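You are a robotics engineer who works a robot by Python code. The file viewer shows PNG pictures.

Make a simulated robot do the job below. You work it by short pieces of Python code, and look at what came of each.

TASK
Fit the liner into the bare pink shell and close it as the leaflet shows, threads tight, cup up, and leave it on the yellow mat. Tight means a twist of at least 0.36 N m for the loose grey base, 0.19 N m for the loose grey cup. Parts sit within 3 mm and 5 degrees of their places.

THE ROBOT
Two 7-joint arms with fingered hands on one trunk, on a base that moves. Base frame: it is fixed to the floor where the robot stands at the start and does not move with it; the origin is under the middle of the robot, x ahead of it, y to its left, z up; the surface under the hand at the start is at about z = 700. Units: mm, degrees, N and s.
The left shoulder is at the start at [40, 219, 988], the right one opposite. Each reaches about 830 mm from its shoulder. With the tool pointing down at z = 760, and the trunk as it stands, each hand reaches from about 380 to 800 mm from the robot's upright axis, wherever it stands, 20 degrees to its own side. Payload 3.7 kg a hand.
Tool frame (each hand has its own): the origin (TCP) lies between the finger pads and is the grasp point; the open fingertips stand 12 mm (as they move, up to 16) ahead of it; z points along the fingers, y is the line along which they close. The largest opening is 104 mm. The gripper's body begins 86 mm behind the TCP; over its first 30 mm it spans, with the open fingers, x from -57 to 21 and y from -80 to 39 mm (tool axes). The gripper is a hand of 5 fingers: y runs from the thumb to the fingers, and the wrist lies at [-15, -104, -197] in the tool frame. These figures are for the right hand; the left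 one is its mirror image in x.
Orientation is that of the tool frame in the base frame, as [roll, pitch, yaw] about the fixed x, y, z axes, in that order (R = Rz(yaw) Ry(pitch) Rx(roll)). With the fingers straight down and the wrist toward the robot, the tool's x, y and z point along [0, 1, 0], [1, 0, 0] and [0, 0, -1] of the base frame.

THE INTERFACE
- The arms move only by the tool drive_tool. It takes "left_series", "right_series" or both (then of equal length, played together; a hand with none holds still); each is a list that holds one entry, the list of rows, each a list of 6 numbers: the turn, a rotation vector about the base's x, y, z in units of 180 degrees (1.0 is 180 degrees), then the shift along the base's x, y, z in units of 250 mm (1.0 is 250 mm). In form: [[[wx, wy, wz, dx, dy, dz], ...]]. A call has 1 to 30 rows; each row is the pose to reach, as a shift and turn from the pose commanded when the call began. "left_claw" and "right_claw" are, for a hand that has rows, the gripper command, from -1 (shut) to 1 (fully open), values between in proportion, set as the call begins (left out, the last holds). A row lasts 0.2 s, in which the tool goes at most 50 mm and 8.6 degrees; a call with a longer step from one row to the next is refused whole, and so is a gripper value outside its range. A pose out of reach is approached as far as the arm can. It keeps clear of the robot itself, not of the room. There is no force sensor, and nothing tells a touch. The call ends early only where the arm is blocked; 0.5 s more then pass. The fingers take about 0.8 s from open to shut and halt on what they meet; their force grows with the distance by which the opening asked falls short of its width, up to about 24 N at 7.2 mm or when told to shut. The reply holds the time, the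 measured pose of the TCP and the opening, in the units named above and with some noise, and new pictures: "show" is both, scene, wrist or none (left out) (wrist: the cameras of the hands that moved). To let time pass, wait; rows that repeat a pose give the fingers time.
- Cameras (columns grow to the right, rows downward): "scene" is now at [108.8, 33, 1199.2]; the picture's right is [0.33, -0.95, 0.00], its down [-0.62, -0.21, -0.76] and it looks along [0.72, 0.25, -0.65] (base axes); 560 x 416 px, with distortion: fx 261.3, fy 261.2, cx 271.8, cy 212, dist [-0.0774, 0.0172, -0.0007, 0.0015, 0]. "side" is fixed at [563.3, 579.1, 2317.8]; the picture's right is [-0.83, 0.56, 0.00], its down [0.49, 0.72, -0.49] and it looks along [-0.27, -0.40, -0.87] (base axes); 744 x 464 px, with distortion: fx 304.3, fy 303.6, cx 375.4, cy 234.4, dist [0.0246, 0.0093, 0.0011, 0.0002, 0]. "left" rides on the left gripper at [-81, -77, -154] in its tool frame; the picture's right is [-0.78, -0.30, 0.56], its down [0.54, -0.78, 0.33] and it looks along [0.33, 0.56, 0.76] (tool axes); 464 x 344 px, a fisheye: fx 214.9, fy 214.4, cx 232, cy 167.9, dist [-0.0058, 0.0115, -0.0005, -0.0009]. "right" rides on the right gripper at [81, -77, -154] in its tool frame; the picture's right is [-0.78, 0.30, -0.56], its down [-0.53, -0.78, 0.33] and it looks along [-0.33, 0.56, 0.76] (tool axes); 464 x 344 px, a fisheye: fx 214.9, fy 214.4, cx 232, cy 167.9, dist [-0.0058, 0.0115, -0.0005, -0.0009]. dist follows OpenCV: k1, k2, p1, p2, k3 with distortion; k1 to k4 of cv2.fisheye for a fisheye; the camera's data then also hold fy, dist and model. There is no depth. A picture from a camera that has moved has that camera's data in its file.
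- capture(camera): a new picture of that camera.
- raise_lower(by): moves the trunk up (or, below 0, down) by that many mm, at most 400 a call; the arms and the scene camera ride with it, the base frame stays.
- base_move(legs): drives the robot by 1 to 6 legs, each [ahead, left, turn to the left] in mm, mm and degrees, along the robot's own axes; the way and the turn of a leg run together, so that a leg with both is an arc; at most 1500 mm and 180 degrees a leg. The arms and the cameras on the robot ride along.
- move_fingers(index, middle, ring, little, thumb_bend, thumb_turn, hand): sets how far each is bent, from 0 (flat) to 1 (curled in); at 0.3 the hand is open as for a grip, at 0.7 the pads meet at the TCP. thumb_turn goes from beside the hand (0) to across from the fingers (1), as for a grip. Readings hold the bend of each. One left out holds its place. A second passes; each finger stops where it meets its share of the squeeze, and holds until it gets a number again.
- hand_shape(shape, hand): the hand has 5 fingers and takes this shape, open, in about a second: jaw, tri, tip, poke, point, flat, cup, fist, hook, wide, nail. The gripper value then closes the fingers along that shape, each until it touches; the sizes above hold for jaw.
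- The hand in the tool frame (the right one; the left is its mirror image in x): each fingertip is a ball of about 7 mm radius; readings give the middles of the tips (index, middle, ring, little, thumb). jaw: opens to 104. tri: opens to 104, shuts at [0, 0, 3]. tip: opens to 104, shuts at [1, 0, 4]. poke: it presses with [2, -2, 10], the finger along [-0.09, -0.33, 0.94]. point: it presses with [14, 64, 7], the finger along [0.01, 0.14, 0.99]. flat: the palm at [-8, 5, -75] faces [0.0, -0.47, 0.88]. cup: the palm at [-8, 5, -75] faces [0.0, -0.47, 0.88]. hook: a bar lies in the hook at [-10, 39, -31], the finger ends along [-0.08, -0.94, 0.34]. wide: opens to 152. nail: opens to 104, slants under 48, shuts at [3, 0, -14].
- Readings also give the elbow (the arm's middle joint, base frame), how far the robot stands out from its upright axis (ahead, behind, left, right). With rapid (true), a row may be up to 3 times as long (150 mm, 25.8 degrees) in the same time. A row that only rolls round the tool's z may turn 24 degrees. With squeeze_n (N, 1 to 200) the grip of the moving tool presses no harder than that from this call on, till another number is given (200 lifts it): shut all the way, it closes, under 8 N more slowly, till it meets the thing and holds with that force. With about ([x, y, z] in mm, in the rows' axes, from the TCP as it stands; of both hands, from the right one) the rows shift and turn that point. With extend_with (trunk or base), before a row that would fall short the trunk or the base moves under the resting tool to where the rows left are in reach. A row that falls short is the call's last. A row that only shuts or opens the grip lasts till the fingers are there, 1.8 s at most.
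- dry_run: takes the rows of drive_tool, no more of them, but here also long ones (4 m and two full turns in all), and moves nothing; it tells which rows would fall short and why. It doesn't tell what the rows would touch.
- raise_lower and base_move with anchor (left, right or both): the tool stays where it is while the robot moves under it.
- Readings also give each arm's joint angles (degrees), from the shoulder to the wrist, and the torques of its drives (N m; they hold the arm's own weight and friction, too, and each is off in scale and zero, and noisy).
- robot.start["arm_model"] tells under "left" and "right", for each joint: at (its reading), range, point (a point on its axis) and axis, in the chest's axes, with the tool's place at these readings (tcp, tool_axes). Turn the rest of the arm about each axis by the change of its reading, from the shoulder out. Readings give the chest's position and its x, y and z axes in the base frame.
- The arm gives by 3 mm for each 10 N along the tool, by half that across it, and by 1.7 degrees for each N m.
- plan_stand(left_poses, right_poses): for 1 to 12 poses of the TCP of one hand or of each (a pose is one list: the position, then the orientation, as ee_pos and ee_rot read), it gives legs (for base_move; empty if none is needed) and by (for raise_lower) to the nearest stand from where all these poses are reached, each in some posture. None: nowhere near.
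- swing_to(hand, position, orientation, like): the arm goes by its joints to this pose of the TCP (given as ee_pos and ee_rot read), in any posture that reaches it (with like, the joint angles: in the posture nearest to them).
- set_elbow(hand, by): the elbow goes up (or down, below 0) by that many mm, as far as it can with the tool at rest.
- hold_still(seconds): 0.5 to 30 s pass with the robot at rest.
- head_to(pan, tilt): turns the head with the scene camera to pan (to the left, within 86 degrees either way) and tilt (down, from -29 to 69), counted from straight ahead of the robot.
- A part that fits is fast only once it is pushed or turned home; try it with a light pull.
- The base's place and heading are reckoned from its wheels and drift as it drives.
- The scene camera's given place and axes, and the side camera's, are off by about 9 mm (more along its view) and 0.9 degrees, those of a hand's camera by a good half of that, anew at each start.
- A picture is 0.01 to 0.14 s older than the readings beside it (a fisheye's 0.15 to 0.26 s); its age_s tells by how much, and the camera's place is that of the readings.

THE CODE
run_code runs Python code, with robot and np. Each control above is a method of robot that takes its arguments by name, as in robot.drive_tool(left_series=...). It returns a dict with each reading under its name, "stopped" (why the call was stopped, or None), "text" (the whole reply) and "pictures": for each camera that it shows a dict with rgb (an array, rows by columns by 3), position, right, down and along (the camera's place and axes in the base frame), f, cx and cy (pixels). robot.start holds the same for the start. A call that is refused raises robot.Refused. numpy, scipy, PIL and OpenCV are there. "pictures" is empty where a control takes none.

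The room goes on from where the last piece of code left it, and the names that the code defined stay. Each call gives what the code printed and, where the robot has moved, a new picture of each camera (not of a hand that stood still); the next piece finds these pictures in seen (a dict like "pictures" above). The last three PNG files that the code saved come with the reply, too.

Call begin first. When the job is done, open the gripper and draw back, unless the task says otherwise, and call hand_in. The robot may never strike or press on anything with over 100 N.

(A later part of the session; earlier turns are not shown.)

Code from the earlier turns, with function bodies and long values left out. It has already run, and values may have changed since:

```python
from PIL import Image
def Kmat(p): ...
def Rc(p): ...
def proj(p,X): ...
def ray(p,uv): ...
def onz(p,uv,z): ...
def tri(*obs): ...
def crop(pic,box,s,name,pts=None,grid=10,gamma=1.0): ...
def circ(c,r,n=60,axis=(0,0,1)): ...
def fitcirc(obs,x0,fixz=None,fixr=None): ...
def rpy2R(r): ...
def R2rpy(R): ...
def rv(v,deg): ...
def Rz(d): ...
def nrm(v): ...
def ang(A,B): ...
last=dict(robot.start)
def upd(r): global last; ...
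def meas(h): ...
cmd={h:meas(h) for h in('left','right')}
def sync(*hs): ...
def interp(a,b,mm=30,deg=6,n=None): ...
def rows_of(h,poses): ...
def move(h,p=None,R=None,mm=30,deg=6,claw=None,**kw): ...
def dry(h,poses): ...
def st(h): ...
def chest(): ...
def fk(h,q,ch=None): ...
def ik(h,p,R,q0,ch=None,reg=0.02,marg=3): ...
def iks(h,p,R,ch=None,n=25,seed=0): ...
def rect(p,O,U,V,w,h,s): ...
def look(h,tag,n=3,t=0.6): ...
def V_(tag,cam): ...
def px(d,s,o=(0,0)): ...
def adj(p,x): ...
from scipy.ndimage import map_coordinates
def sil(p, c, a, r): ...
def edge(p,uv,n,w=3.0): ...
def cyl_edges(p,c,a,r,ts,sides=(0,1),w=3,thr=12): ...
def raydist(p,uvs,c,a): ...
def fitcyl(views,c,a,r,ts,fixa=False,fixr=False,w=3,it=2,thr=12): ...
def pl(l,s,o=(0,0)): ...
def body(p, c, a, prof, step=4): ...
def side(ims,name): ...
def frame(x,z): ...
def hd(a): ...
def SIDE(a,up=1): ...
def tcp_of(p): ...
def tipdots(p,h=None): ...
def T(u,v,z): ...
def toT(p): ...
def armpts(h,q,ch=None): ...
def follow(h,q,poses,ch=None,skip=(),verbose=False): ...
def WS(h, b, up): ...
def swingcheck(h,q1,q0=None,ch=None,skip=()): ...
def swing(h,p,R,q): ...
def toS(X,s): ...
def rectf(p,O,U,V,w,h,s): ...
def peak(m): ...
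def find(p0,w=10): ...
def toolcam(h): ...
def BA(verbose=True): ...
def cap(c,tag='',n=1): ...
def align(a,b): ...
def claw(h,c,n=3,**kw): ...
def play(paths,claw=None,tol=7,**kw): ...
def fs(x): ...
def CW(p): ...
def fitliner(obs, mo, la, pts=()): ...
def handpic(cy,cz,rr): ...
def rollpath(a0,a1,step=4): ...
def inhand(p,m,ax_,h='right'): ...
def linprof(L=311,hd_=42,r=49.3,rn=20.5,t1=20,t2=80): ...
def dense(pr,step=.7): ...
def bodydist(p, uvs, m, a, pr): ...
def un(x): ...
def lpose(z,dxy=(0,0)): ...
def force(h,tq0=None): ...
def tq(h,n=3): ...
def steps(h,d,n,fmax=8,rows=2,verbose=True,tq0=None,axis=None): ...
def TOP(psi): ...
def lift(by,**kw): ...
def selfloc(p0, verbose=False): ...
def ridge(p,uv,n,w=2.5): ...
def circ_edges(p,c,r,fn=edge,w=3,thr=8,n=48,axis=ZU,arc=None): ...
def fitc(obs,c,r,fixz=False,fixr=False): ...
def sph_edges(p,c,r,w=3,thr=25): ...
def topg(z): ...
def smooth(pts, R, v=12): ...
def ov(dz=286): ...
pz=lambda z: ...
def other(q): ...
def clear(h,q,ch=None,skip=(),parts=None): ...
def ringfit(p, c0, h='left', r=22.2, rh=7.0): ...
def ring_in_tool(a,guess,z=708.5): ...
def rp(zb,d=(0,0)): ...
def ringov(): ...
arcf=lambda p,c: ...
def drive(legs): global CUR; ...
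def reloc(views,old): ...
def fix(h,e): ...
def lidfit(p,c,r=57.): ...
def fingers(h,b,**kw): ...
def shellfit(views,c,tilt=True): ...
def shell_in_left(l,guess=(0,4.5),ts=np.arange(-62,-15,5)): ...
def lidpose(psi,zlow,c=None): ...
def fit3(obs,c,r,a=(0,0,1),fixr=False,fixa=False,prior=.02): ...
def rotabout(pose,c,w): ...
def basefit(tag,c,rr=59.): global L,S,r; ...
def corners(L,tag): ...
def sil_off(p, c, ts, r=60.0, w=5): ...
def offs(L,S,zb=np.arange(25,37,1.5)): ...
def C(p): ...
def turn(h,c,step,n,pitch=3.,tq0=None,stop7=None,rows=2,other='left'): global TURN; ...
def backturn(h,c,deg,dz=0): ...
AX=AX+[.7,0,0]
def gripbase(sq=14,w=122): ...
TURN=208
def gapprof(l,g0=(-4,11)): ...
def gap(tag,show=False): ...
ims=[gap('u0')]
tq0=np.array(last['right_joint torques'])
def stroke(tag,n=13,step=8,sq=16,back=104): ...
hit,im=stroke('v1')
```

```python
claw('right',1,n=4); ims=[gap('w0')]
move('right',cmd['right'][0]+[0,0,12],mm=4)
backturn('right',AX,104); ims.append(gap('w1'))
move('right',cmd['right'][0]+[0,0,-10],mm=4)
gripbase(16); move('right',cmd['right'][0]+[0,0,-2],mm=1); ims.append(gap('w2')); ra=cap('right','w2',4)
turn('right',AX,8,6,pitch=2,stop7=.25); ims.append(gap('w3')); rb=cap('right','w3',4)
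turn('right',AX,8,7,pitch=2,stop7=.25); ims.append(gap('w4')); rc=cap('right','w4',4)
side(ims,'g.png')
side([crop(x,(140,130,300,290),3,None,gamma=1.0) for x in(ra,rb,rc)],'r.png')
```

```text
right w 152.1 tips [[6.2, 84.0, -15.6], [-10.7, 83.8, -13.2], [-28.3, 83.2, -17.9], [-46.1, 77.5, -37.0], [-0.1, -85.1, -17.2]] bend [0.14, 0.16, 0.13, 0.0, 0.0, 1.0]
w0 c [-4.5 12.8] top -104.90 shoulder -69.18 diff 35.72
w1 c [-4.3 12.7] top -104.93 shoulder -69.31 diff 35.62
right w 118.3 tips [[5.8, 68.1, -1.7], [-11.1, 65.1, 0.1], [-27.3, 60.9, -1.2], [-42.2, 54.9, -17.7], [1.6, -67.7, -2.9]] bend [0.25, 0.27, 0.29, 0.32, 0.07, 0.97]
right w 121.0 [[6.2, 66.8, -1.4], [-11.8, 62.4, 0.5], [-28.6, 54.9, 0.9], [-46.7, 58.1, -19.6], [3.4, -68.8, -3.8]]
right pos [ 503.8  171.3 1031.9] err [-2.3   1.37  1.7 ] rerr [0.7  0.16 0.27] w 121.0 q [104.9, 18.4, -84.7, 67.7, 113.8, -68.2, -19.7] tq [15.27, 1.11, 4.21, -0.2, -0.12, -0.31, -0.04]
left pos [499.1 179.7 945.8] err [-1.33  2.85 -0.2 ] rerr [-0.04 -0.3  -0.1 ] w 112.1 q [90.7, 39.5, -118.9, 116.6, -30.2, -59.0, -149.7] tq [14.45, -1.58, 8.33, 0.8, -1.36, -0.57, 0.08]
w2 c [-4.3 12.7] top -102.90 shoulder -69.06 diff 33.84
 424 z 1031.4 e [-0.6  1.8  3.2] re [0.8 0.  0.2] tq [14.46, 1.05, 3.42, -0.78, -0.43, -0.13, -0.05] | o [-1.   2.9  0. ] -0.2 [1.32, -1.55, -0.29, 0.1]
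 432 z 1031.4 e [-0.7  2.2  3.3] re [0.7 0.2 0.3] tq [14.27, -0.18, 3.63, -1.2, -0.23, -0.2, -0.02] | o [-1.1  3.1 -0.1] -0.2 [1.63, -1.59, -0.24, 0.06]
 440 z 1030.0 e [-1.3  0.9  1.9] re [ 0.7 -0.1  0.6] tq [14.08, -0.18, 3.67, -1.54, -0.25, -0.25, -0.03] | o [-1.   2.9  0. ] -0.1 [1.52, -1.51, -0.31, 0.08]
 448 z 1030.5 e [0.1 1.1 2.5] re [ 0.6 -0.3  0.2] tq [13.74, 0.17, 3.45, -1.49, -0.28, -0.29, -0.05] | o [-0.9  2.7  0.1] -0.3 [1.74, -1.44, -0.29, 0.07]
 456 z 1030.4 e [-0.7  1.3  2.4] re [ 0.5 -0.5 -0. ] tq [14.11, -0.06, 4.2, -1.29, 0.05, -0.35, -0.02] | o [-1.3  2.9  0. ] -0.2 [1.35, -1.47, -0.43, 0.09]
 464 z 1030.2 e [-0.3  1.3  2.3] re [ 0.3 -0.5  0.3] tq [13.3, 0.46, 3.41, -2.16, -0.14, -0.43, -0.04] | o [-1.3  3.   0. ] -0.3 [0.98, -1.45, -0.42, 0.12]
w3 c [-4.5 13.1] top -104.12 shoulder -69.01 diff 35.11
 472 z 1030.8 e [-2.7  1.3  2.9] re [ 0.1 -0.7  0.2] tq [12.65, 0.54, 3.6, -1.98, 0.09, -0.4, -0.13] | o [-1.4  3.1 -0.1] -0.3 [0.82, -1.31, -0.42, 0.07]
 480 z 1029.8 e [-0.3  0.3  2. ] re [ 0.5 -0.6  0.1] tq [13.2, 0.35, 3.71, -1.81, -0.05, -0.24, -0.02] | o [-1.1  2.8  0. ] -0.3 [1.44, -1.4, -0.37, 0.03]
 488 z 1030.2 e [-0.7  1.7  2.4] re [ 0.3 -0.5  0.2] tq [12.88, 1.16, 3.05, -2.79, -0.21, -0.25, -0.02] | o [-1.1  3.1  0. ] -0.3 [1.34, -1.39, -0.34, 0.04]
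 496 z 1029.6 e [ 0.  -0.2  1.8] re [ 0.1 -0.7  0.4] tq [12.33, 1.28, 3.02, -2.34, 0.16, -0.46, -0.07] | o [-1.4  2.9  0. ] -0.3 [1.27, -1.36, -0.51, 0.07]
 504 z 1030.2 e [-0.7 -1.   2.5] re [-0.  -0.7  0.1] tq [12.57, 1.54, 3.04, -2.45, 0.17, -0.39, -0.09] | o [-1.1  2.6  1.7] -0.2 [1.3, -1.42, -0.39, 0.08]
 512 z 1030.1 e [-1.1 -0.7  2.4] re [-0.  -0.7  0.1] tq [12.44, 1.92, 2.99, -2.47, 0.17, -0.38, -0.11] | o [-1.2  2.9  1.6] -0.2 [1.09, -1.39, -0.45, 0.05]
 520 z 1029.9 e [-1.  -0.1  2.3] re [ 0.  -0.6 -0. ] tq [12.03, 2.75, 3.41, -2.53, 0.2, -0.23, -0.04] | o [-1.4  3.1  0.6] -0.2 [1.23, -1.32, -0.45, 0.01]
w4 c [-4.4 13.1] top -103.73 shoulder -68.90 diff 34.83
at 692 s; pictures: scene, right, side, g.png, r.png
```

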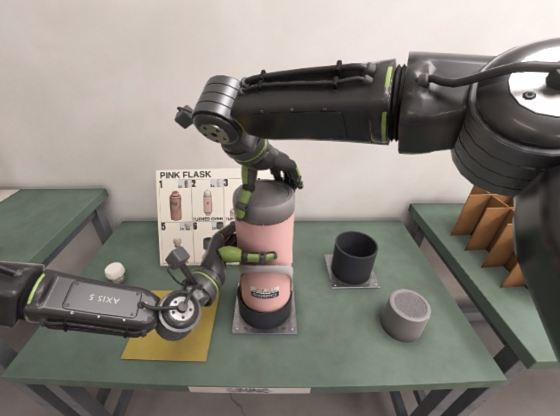

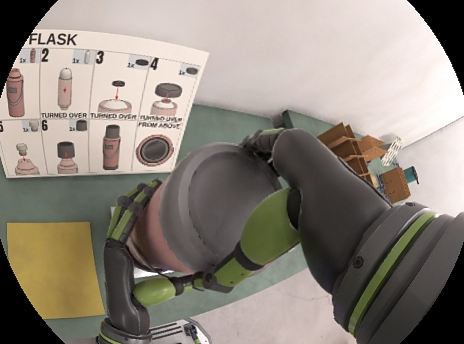

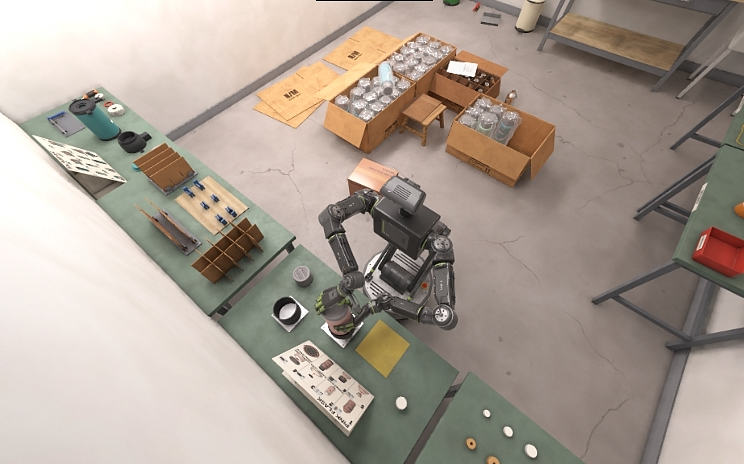

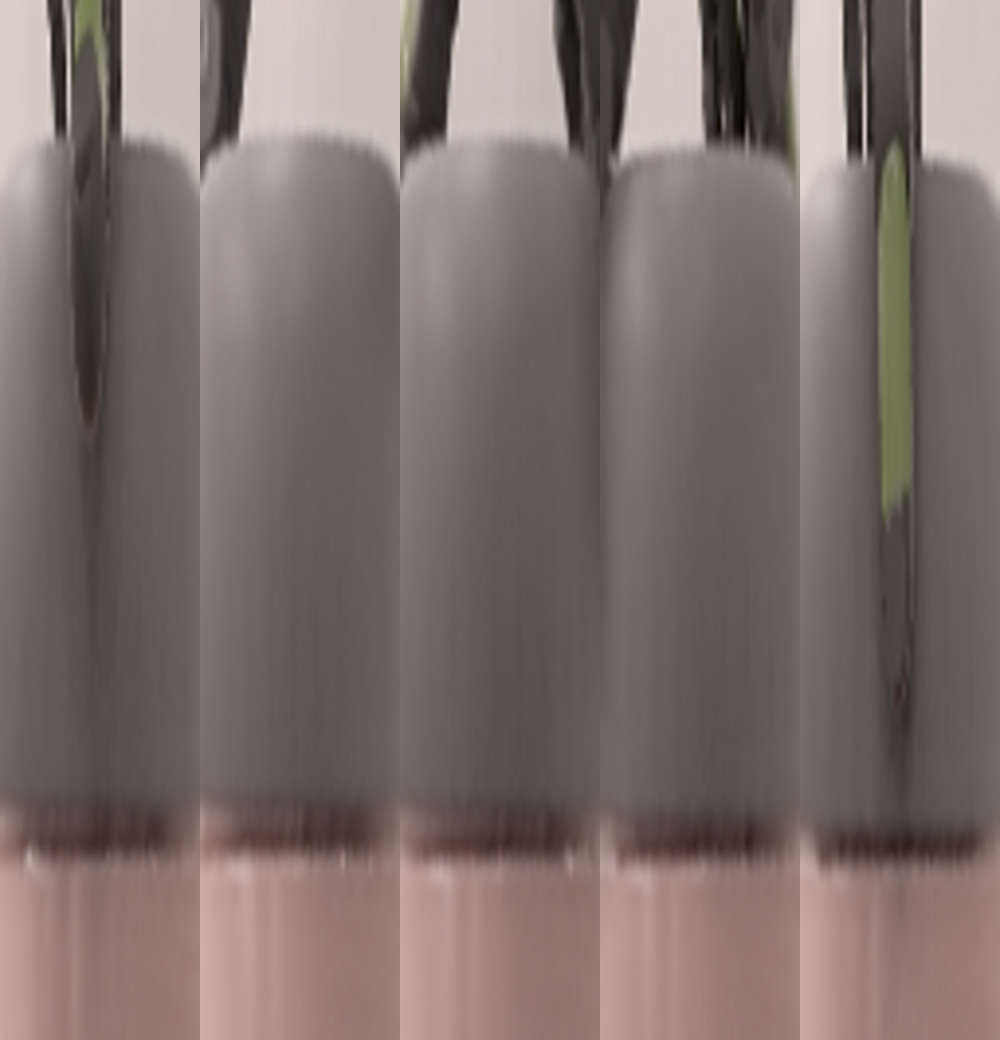

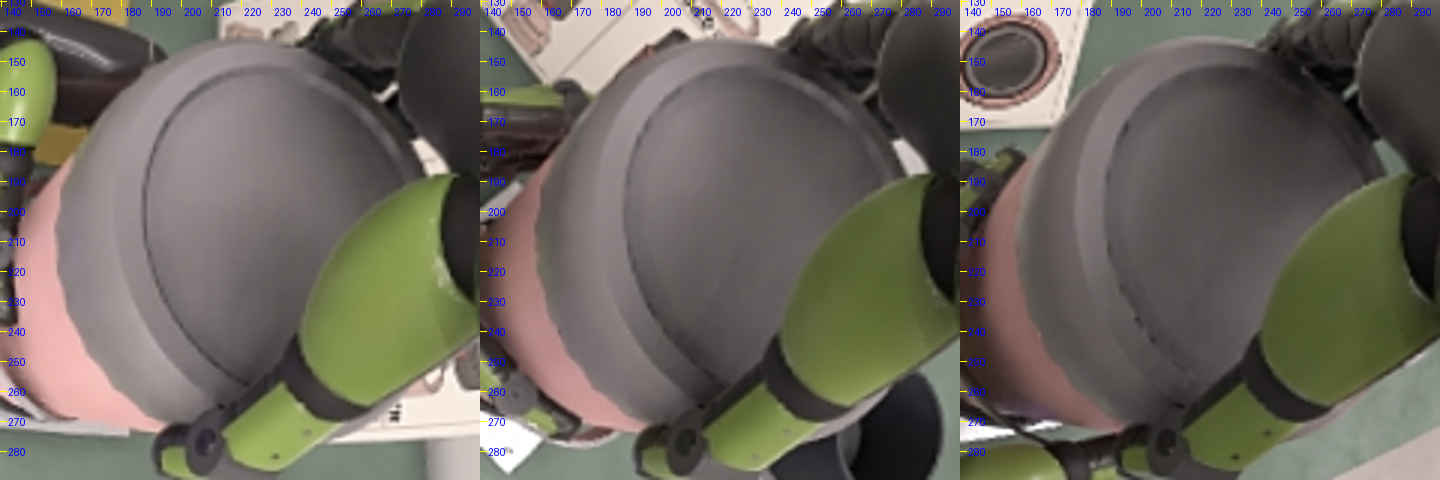

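```python
def stroke(tag,n=13,step=8,sq=18,back=104,stop7=.2):
    move('right',cmd['right'][0]+[0,0,1],mm=1)
    claw('right',1,n=4); move('right',cmd['right'][0]+[0,0,12],mm=4)
    backturn('right',AX,back); move('right',cmd['right'][0]+[0,0,-11.5],mm=4)
    gripbase(sq); move('right',cmd['right'][0]+[0,0,-1.5],mm=1)
    hit=turn('right',AX,step,n,pitch=3,stop7=stop7)
    im=gap(tag)
    return hit,im
hit,im=stroke('x1'); side([ims[-1],im],'g.png'); print(hit)
```

```text
right w 152.1 tips [[6.0, 82.7, -15.4], [-11.1, 83.1, -12.6], [-27.9, 84.0, -16.8], [-44.7, 76.1, -34.9], [2.4, -85.1, -17.2]] bend [0.14, 0.16, 0.12, 0.01, 0.0, 1.0]
right w 119.1 tips [[5.9, 67.8, -1.9], [-11.6, 66.3, 0.4], [-27.4, 60.9, 0.3], [-41.6, 55.9, -17.6], [0.8, -67.2, -3.2]] bend [0.25, 0.26, 0.29, 0.31, 0.06, 0.97]
right w 119.0 [[5.8, 64.5, -1.2], [-11.6, 60.9, 2.8], [-29.3, 56.6, 1.0], [-44.7, 54.9, -18.2], [1.9, -70.2, -4.5]]
right pos [ 505.2  170.6 1031.6] err [-0.9   0.67  2.48] rerr [0.79 0.06 0.17] w 119.0 q [105.5, 18.5, -85.9, 67.7, 114.6, -67.5, -20.0] tq [15.47, -0.18, 4.09, -0.55, 0.15, -0.49, 0.01]
left pos [498.4 180.5 946.5] err [-2.03  3.65  0.5 ] rerr [-0.  -0.2 -0.2] w 110.7 q [90.7, 39.5, -119.0, 116.6, -30.4, -58.9, -149.7] tq [13.65, -1.75, 7.71, 0.78, -1.12, -0.46, 0.06]
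 528 z 1031.6 e [-0.9  0.1  4. ] re [0.8 0.  0.4] tq [14.75, -0.34, 3.82, -0.4, 0.17, -0.54, 0.03] | o [-2.   3.4  0.5] -0.2 [0.86, -1.16, -0.34, 0.08]
 536 z 1031.3 e [-1.2  0.5  3.8] re [ 0.7 -0.4  0.3] tq [13.85, -0.62, 3.86, -0.23, 0.31, -0.37, 0.03] | o [-2.2  3.8  0.4] -0.2 [1.16, -1.36, -0.23, 0.08]
 544 z 1030.3 e [0.6 0.4 2.9] re [ 0.5 -0.1  0.1] tq [14.17, -0.76, 4.17, -0.5, 0.18, -0.27, 0.02] | o [-2.   3.9  0.1] -0.1 [1.24, -1.39, -0.15, 0.03]
 552 z 1030.3 e [ 0.8 -0.2  2.9] re [ 0.7 -0.2  0.5] tq [13.97, -0.63, 4.22, -1.07, 0.24, -0.26, 0.05] | o [-2.   3.7  0.2] -0.1 [1.16, -1.4, -0.21, 0.06]
 560 z 1030.3 e [ 0.3 -0.4  3. ] re [ 0.7 -0.3  0.3] tq [12.95, 0.15, 4.64, -1.16, 0.08, -0.11, 0.0] | o [-1.9  3.8  0.1] -0.2 [1.09, -1.17, -0.38, -0.01]
 568 z 1030.7 e [-0.4 -1.2  3.5] re [ 0.5 -0.5  0.4] tq [13.44, -0.28, 3.98, -1.69, 0.08, -0.17, 0.0] | o [-1.9  3.6  0.2] -0.2 [1.07, -1.36, -0.26, 0.03]
 576 z 1030.9 e [-0.2 -0.7  3.7] re [ 0.3 -0.4  0.3] tq [13.49, -0.1, 4.17, -2.04, 0.07, -0.08, 0.02] | o [-1.3  3.7  0.8] -0.2 [1.23, -1.31, -0.19, 0.04]
 584 z 1030.8 e [-0.3 -1.1  3.7] re [ 0.4 -0.4  0.3] tq [12.98, 0.12, 3.8, -1.98, 0.11, -0.17, 0.01] | o [-1.3  3.7  0.8] -0.2 [1.34, -1.33, -0.25, 0.07]
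 592 z 1030.7 e [0.3 0.3 3.7] re [ 0.3 -0.5 -0. ] tq [13.09, 1.17, 3.99, -1.88, 0.09, -0.12, -0.05] | o [-1.2  3.6  0.8] -0.2 [1.23, -1.28, -0.22, 0.03]
 600 z 1030.4 e [-0.1  0.7  3.4] re [-0.1 -0.7  0.1] tq [12.08, 0.32, 3.41, -2.01, 0.34, 0.04, 0.02] | o [-1.3  3.9  0.8] -0.1 [1.41, -1.35, -0.15, 0.05]
 608 z 1029.8 e [-0.3 -0.6  2.9] re [ 0.1 -0.6  0.2] tq [11.42, 1.37, 2.9, -2.77, -0.02, -0.04, 0.01] | o [-1.   3.7  0.9] -0.2 [1.46, -1.29, -0.06, 0.02]
 616 z 1029.8 e [-0.5 -0.8  3. ] re [ 0.1 -0.4  0.3] tq [11.91, 1.42, 2.91, -2.8, 0.05, -0.05, -0.03] | o [-1.   3.7  1. ] -0.2 [1.71, -1.33, -0.19, 0.0]
 624 z 1028.7 e [-0.9 -1.8  1.9] re [-0.2 -0.4  0.3] tq [12.19, 1.66, 2.83, -2.37, 0.32, -0.06, -0.01] | o [-1.3  3.8  0.9] -0.2 [1.49, -1.43, -0.14, 0.07]
x1 c [-4.5 13.2] top -102.88 shoulder -68.84 diff 34.04
False
at 715 s; pictures: scene, side, g.png
```

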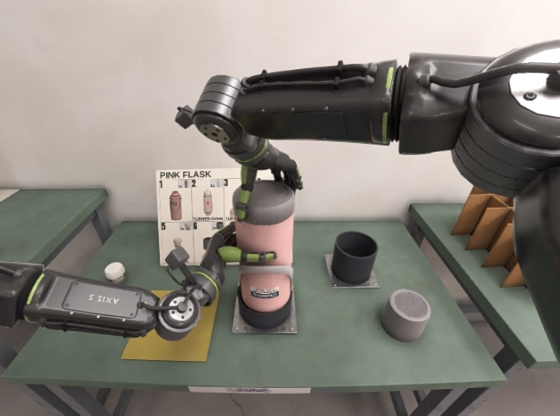

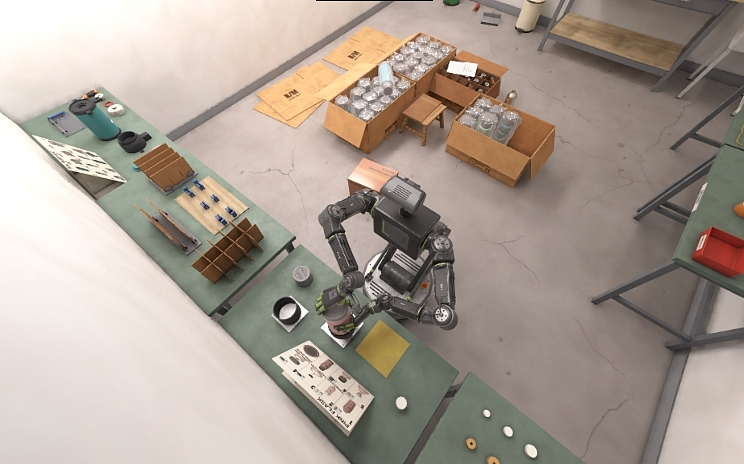

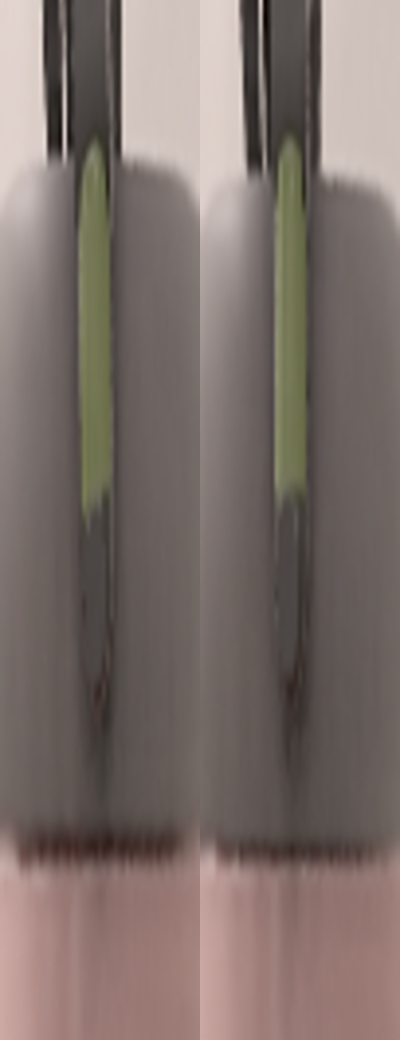

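```python
s0=cap('scene','y0',3)
hit,im2=stroke('x2',n=26,step=4,sq=20,stop7=.22); side([im,im2],'g.png'); print(hit)
s1=cap('scene','y1',3)
side([crop(s0,(215,160,315,340),5,None),crop(s1,(215,160,315,340),5,None)],'s.png')
```

```text
right w 151.9 tips [[5.7, 81.5, -14.5], [-11.2, 82.9, -13.2], [-27.5, 83.7, -16.7], [-46.2, 77.6, -37.0], [-0.3, -84.9, -16.9]] bend [0.15, 0.16, 0.13, 0.0, 0.0, 1.0]
right w 119.0 tips [[6.8, 67.4, -1.7], [-10.7, 65.4, -0.2], [-26.6, 60.8, -1.2], [-42.7, 57.5, -20.1], [1.1, -67.2, -2.7]] bend [0.26, 0.27, 0.29, 0.29, 0.08, 0.97]
right w 118.5 [[7.5, 62.6, -0.3], [-11.4, 58.9, 1.9], [-29.2, 54.5, 0.5], [-47.1, 61.2, -22.1], [2.1, -71.4, -3.6]]
right pos [ 504.8  171.3 1030.5] err [-1.3   1.37  2.25] rerr [ 0.39 -0.02  0.18] w 118.5 q [105.2, 18.4, -85.2, 67.6, 113.9, -68.1, -19.8] tq [15.56, 0.09, 3.96, -0.75, -0.05, -0.38, -0.02]
left pos [498.9 179.3 946.9] err [-1.53  2.45  0.9 ] rerr [-0.01 -0.2  -0.2 ] w 110.3 q [90.8, 39.5, -118.9, 116.7, -30.2, -58.9, -149.8] tq [13.25, -1.7, 7.36, 0.69, -0.99, -0.39, 0.0]
 628 z 1029.5 e [-2.1  1.3  2.8] re [0.4 0.  0.1] tq [13.99, 0.46, 3.04, 0.21, 0.06, -0.62, 0.02] | o [-1.7  2.6  0.9] -0.0 [0.73, -1.16, -0.17, 0.04]
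 632 z 1030.6 e [-1.5  2.1  3.9] re [0.4 0.  0.3] tq [13.78, 0.93, 3.09, -0.61, -0.19, -0.45, -0.07] | o [-1.5  2.6  0.9] -0.3 [0.94, -1.14, -0.23, 0.01]
 636 z 1030.5 e [-1.4  2.2  3.8] re [ 0.4 -0.2  0.4] tq [13.16, 0.7, 2.74, -0.37, -0.1, -0.5, -0.08] | o [-1.6  2.6  0.9] -0.3 [0.85, -1.21, -0.17, 0.06]
 640 z 1030.2 e [0.3 0.8 3.6] re [ 0.4 -0.   0.4] tq [13.62, 0.66, 3.13, -0.24, 0.03, -0.67, 0.0] | o [-1.4  2.3  0.9] -0.3 [1.06, -1.05, -0.33, 0.07]
 644 z 1030.1 e [0.6 1.  3.5] re [ 0.3 -0.1  0.4] tq [13.42, 0.01, 3.08, -0.53, -0.09, -0.48, -0.05] | o [-1.4  2.5  0.9] -0.3 [0.89, -1.08, -0.25, 0.08]
 648 z 1030.0 e [0.2 0.9 3.4] re [ 0.5 -0.4  0.2] tq [12.57, 0.24, 2.78, -0.44, 0.03, -0.55, -0.05] | o [-1.7  2.6  0.9] -0.2 [0.83, -1.07, -0.31, 0.08]
 652 z 1031.2 e [-1.7 -0.6  4.7] re [ 0.3 -0.3  0.2] tq [13.0, -0.35, 3.14, -0.45, 0.19, -0.7, -0.03] | o [-1.6  2.4  0.9] -0.2 [0.85, -0.93, -0.33, 0.07]
 656 z 1031.0 e [-1.9 -0.4  4.5] re [ 0.3 -0.1  0.2] tq [12.49, 0.0, 2.9, -0.64, 0.12, -0.6, -0.06] | o [-1.8  2.7  0.8] -0.2 [0.57, -1.06, -0.33, 0.11]
 660 z 1031.2 e [-1.7 -1.   4.7] re [ 0.4 -0.1  0.4] tq [12.94, -0.5, 3.42, -0.95, 0.23, -0.64, -0.02] | o [-1.7  2.3  0.9] -0.2 [0.75, -1.01, -0.34, 0.07]
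 664 z 1031.0 e [-0.8 -0.1  4.6] re [ 0.4 -0.1  0.4] tq [13.71, -0.3, 3.95, -1.12, 0.03, -0.08, -0.02] | o [-1.5  2.5  0.9] -0.2 [0.99, -1.03, -0.18, 0.01]
 668 z 1030.7 e [-1.1  0.1  4.3] re [ 0.2 -0.4  0.3] tq [12.69, 0.58, 3.57, -0.71, 0.28, -0.46, -0.06] | o [-1.7  2.7  0.8] -0.2 [1.01, -1.13, -0.22, 0.0]
 672 z 1030.4 e [-0.6 -0.5  4. ] re [ 0.5 -0.2  0.4] tq [12.62, -0.26, 3.54, -1.55, 0.16, -0.48, -0.11] | o [-1.6  2.2  1. ] -0.2 [0.75, -1.03, -0.32, 0.0]
 676 z 1030.3 e [-0.7 -0.2  4. ] re [ 0.2 -0.2  0.5] tq [11.99, -0.21, 3.89, -1.52, 0.19, -0.39, -0.12] | o [-1.7  2.5  1. ] -0.2 [0.66, -1.22, -0.32, 0.07]
 680 z 1029.2 e [-0.4 -2.2  2.9] re [ 0.4 -0.2  0.2] tq [13.0, 0.18, 3.52, -2.05, -0.06, -0.39, -0.05] | o [-1.5  2.1  1. ] -0.2 [0.61, -0.98, -0.42, 0.08]
 684 z 1029.9 e [-0.6  0.3  3.6] re [ 0.4 -0.3  0.2] tq [12.4, 0.07, 3.65, -1.96, 0.04, -0.28, -0.11] | o [-1.8  2.8  0.8] -0.2 [0.95, -1.18, -0.27, 0.07]
 688 z 1029.8 e [-0.8  0.1  3.6] re [ 0.4 -0.4  0.3] tq [11.6, -0.23, 3.86, -1.52, 0.32, -0.26, -0.1] | o [-1.8  2.8  0.8] -0.2 [0.79, -1.07, -0.25, 0.05]
 692 z 1029.7 e [-0.6  0.3  3.5] re [ 0.3 -0.4  0.2] tq [11.77, 0.14, 3.32, -1.86, 0.15, -0.32, -0.11] | o [-1.5  4.5  0.4] -0.2 [1.01, -1.15, -0.32, 0.06]
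 696 z 1029.4 e [0.  1.  3.2] re [ 0.2 -0.4  0.3] tq [12.31, 0.5, 3.28, -1.94, -0.03, -0.08, -0.04] | o [-1.4  5.   0.2] -0.2 [1.44, -1.36, -0.03, 0.05]
 700 z 1029.5 e [-0.1  0.7  3.4] re [-0.  -0.3  0.2] tq [12.97, 0.89, 3.52, -2.15, 0.14, -0.14, -0.03] | o [-1.6  4.9  0.2] -0.2 [0.94, -1.14, -0.18, 0.01]
 704 z 1029.5 e [-2.1 -0.   3.4] re [-0.2 -0.  -0. ] tq [12.33, 0.68, 3.97, -1.98, 0.27, -0.21, -0.02] | o [-1.4  4.6  0.3] -0.2 [1.0, -1.04, -0.15, -0.02]
 708 z 1029.4 e [-1.8 -0.   3.3] re [0.3 0.  0.4] tq [12.79, 0.52, 3.57, -2.04, 0.29, -0.13, -0.02] | o [-1.3  4.6  0.3] -0.1 [1.24, -1.16, -0.12, -0.03]
 712 z 1029.3 e [-1.9  0.3  3.3] re [-0.1 -0.1  0.2] tq [13.0, 1.13, 3.57, -2.27, 0.21, -0.05, -0.01] | o [-1.4  4.9  0.2] -0.1 [1.44, -1.33, -0.06, -0.04]
 716 z 1030.6 e [-0.6 -1.1  4.6] re [ 0.1 -0.4  0.1] tq [12.46, 1.27, 3.94, -2.32, 0.21, -0.23, -0.11] | o [-1.7  4.6  0.3] -0.1 [0.86, -1.22, -0.24, -0.05]
 720 z 1030.4 e [-0.2 -0.9  4.4] re [-0.2 -0.2  0.3] tq [11.49, 1.24, 3.41, -2.24, 0.33, -0.11, -0.09] | o [-1.4  4.7  0.3] -0.1 [1.4, -1.37, 0.07, -0.02]
 724 z 1030.4 e [-0.3 -0.7  4.5] re [-0.2 -0.1  0.2] tq [12.27, 1.98, 3.31, -2.37, 0.23, -0.09, 0.0] | o [-1.4  5.   0.2] -0.2 [1.48, -1.29, -0.07, 0.0]
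 728 z 1030.2 e [-0.5 -0.2  4.3] re [-0.2 -0.1 -0. ] tq [11.94, 1.42, 3.18, -2.43, 0.26, 0.02, 0.0] | o [-1.7  4.2  0.3] -0.2 [1.56, -1.36, 0.0, 0.0]
x2 c [-4.6 13.7] top -102.05 shoulder -68.62 diff 33.42
False
at 747 s; pictures: scene, side, g.png, s.png
```

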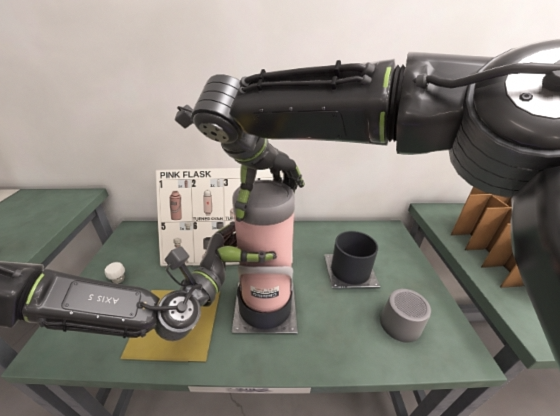

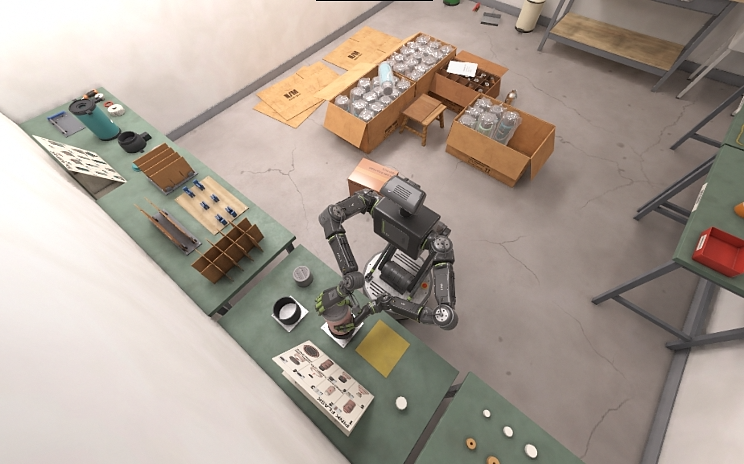

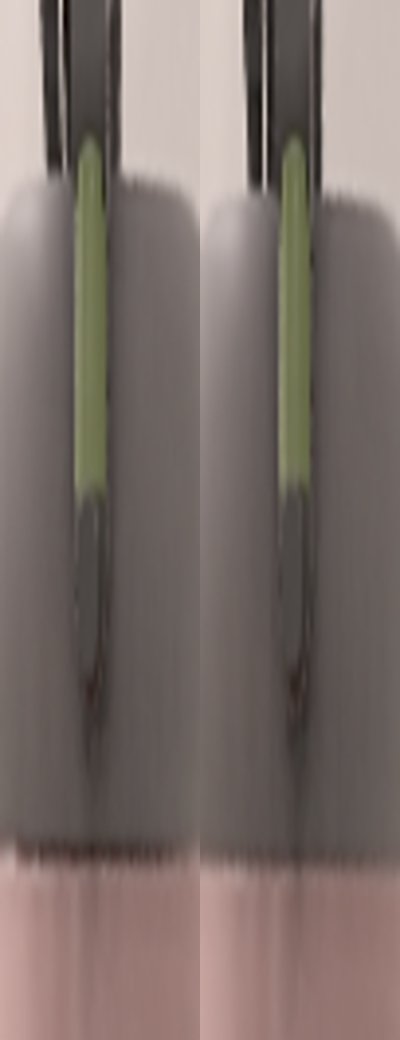

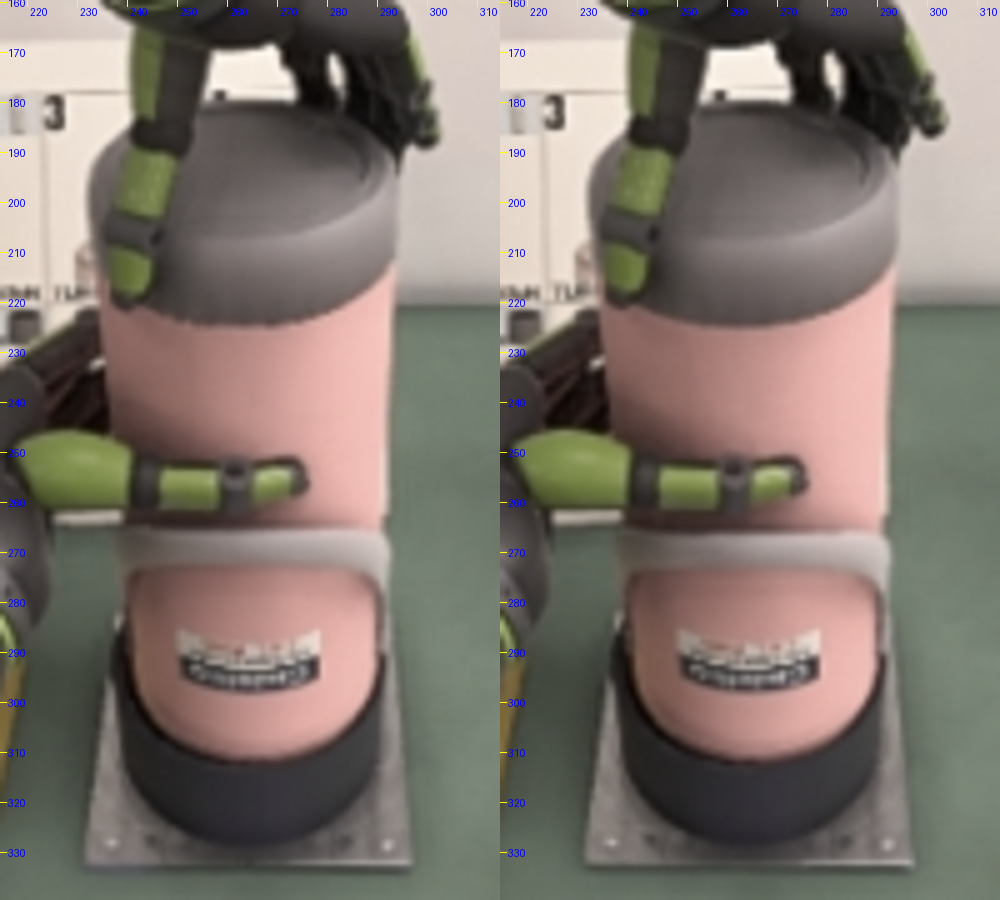

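```python
hit,im3=stroke('x3',n=26,step=4,sq=20,stop7=.24); side([im2,im3],'g.png'); print(hit)
s2=cap('scene','y2',3)
side([crop(s1,(215,160,315,340),5,None),crop(s2,(215,160,315,340),5,None)],'s.png')
```

```text
right w 151.2 tips [[7.5, 82.8, -14.3], [-11.2, 82.8, -12.5], [-27.8, 83.1, -16.9], [-46.0, 77.1, -38.2], [1.9, -84.0, -15.9]] bend [0.14, 0.16, 0.13, 0.0, 0.0, 1.0]
right w 140.4 tips [[6.2, 70.9, -5.2], [-10.3, 73.9, -6.7], [-28.2, 70.3, -6.6], [-42.5, 66.8, -25.6], [0.8, -77.3, -10.4]] bend [0.24, 0.22, 0.23, 0.17, 0.0, 1.0]
right w 123.8 [[6.8, 58.1, 0.1], [-12.2, 57.3, 0.1], [-29.1, 50.0, 0.9], [-49.4, 66.5, -25.5], [1.4, -81.0, -12.5]]
right pos [ 503.9  171.3 1031.9] err [-2.2   1.37  4.51] rerr [0.2  0.09 0.18] w 123.8 q [105.4, 17.9, -85.4, 66.9, 114.1, -68.4, -19.9] tq [14.24, 0.93, 3.2, -0.75, -0.07, -0.74, -0.11]
left pos [499.8 178.6 947.9] err [-0.63  1.75  1.9 ] rerr [ 0.12 -0.27 -0.2 ] w 109.6 q [90.7, 39.3, -118.9, 116.6, -30.1, -59.1, -149.8] tq [12.7, -0.07, 6.64, -0.36, -0.64, -0.76, 0.05]
OFF right [-1.    3.67  7.31] 0.23216494115099992
OFF right [-1.23  3.55  7.35] 0.5239002736895112
 732 z 1033.2 e [-1.2  3.6  7.3] re [ 0.2 -0.3  0.4] tq [12.37, 1.72, 1.84, 0.48, -0.11, -1.37, -0.02] | o [-0.7  2.   1.8] -0.2 [-0.67, -0.44, -0.95, 0.12]
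x3 c [-5.8 14.9] top -102.99 shoulder -69.17 diff 33.82
True
at 764 s; pictures: scene, right, left, side, g.png, s.png
```

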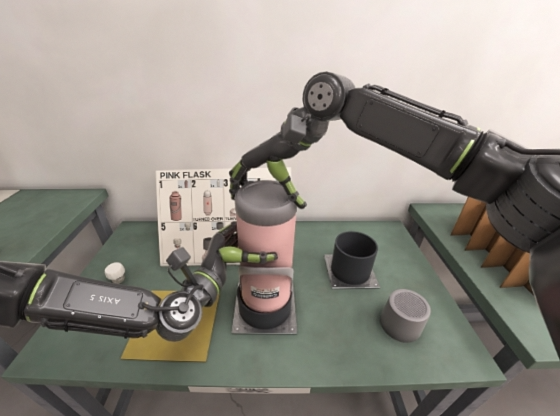

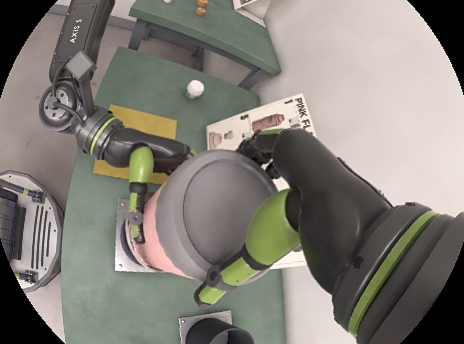

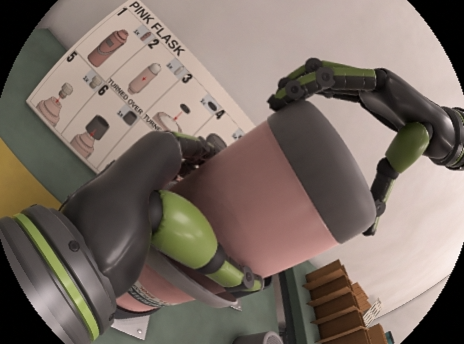

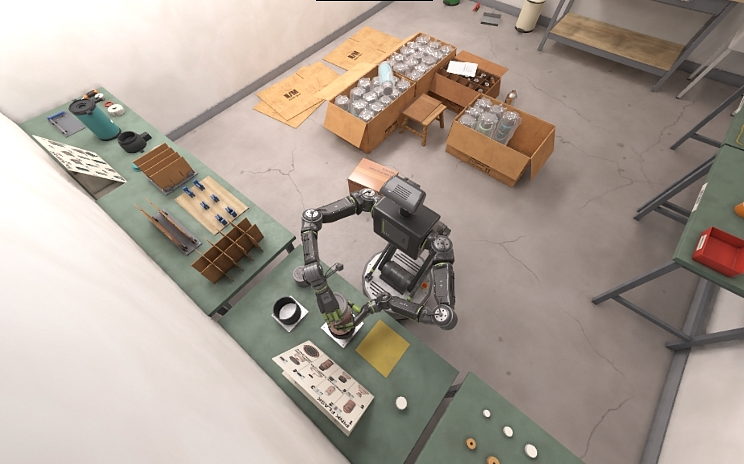

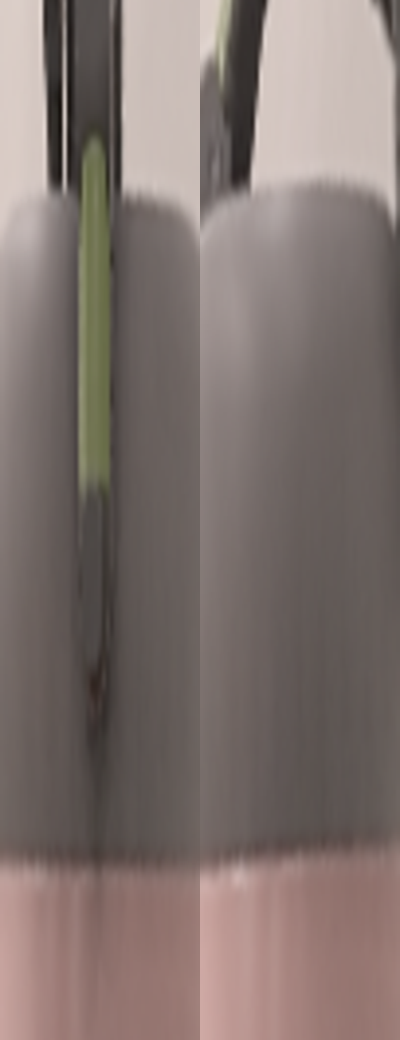

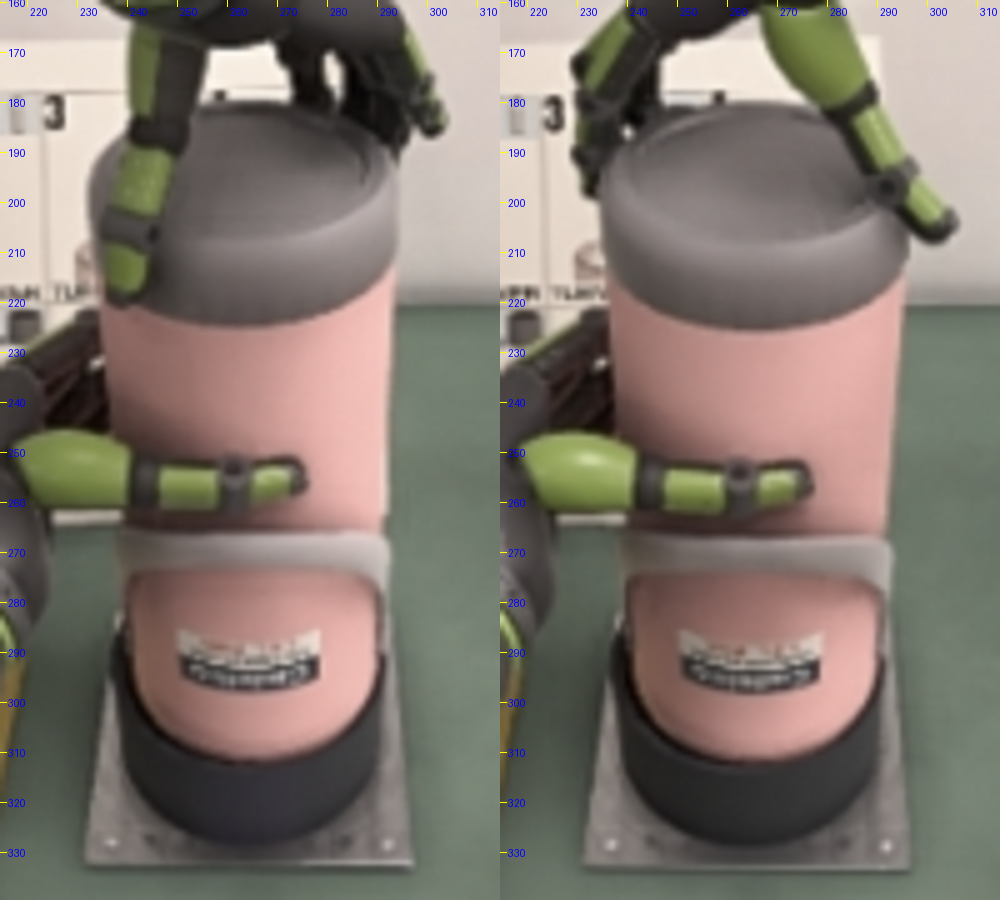

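```python
claw('right',1,n=5); move('right',cmd['right'][0]+[0,0,14],mm=4); backturn('right',AX,4); TURN-=4
r=look('right','z0'); st('left'); l=cap('left','z0',3); s=cap('scene','z0',3); print(shell_in_left(l,(-5,14)))
vs=[selfloc(s),CW(l)]
print(fitcyl(vs,[504,168,980],[0,0,1],60,np.r_[np.arange(-170,-90,8),np.arange(-20,34,5)],fixr=True,w=4,it=3,thr=10))
q=ringfit(r,None,'right')
def basein(r,c=(-3,-2,-10.),rr=None):
    q=ringfit(r,None,'right'); c=np.array(c,float); return q
crop(r,(120,110,320,310),4,'r.png'); crop(s,(215,140,315,340),5,'s.png')
```

```text
right w 151.9 tips [[5.0, 83.4, -14.8], [-11.4, 83.0, -13.1], [-28.3, 82.9, -17.2], [-45.9, 77.9, -38.3], [0.3, -84.4, -16.1]] bend [0.14, 0.16, 0.13, 0.0, 0.0, 1.0]
right pos [ 503.5  170.3 1041.7] err [-2.6   0.37  1.85] rerr [-0.21  0.01 -0.01] w 151.9 q [106.0, 17.7, -84.3, 66.4, 113.8, -70.0, -19.3] tq [17.18, 0.41, 5.66, -0.86, 0.21, 0.58, -0.05]
left pos [500.2 179.2 947.2] err [-0.23  2.35  1.2 ] rerr [-0.03 -0.1  -0.1 ] w 109.7 q [90.7, 39.4, -118.9, 116.6, -30.1, -58.9, -149.8] tq [12.96, -0.94, 6.89, 1.32, -1.08, -0.19, 0.03]
(array([ 0.  , -4.9 , 14.94]), array([1., 0., 0.]), 60, [(20, 0.32)])
(array([504.14, 166.68, 980.  ]), array([ 0.02, -0.02,  1.  ]), 60, [(36, 0.61), (21, 0.39)])
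at 768 s; pictures: scene, right, left, side, r.png, s.png
```

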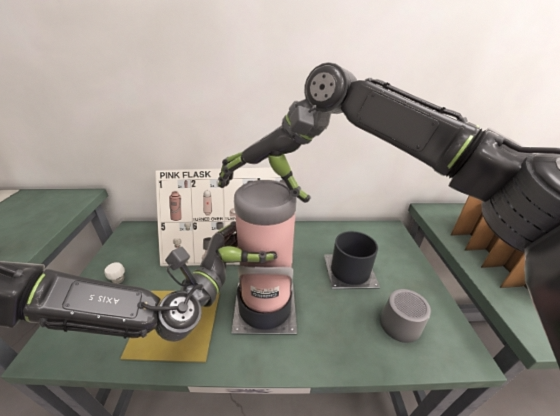

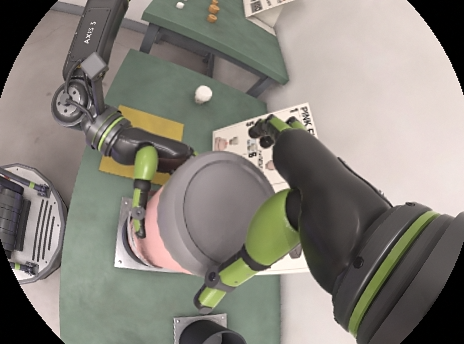

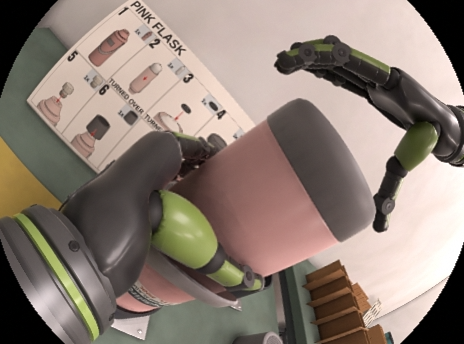

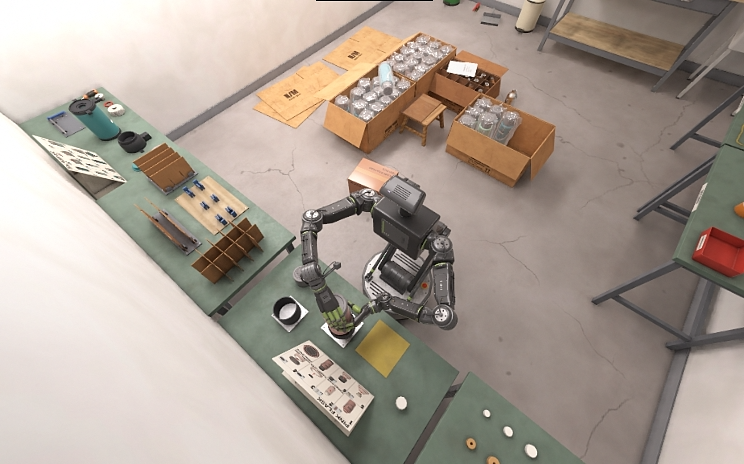

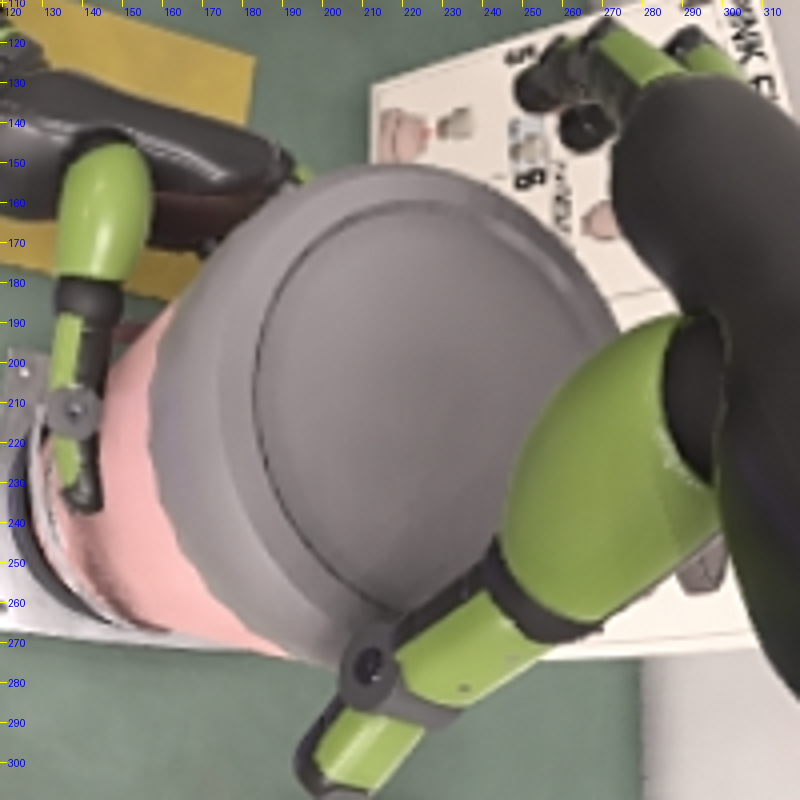

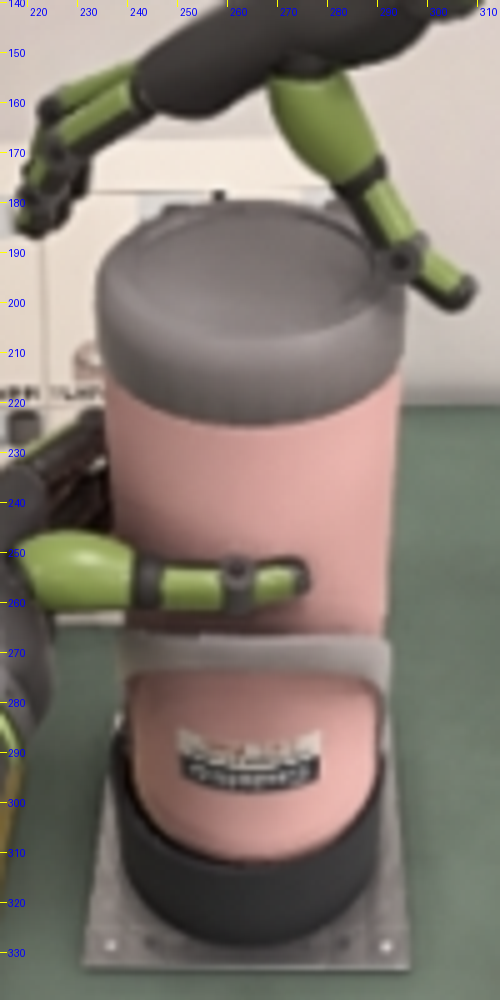

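```python
move('left',cmd['left'][0]+[-2.5,3,0],mm=1.5)
claw('left',138/76-1,n=5)
l=look('left','z1'); s=cap('scene','z1',3); c=shell_in_left(l,(-3,12))[0]; print(c)
vs=[selfloc(s),CW(l)]
print(fitcyl(vs,[504,168,980],[0,0,1],60,np.r_[np.arange(-170,-90,8),np.arange(-20,34,5)],fixr=True,w=4,it=3,thr=10))
R=cmd['left'][1]; move('left',cmd['left'][0]+R@np.array([0,c[1]+2.5,c[2]-4]),mm=3)
claw('left',130/76-1,n=3)
l=look('left','z2'); c=shell_in_left(l,(-2.5,4))[0]; print(c)
crop(l,(100,80,400,344),3,'l.png',grid=50)
```

```text
left w 139.8 tips [[-6.8, 76.6, -9.1], [11.3, 76.7, -6.6], [27.3, 77.3, -10.3], [44.1, 71.6, -32.0], [0.1, -76.0, -9.3]] bend [0.2, 0.21, 0.18, 0.09, 0.0, 1.0]
left pos [496.3 180.6 945.7] err [-1.63  0.75 -0.3 ] rerr [-0.1  -0.03 -0.1 ] w 139.8 q [90.6, 40.0, -119.0, 117.2, -30.4, -59.0, -149.7] tq [13.01, -0.37, 6.68, 0.67, -0.98, -0.54, -0.05]
[ 0.   -3.37 13.92]
(array([501.89, 170.  , 980.  ]), array([ 0.01, -0.  ,  1.  ]), 60, [(36, 0.23), (20, 0.21)])
left w 122.0 tips [[-5.7, 66.6, -3.2], [10.4, 68.0, -2.6], [27.0, 64.2, -1.8], [43.3, 60.7, -22.3], [-0.5, -67.9, -2.7]] bend [0.26, 0.25, 0.27, 0.25, 0.03, 0.98]
left pos [502.7 173.7 944.9] err [-1.62  1.47 -1.1 ] rerr [-0.01 -0.1  -0.1 ] w 124.1 q [90.3, 38.1, -118.5, 115.8, -29.6, -59.4, -150.0] tq [13.51, -1.68, 6.73, 1.36, -0.95, -0.24, -0.06]
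[ 0.   -2.98  4.17]
at 776 s; pictures: scene, left, side, l.png
```

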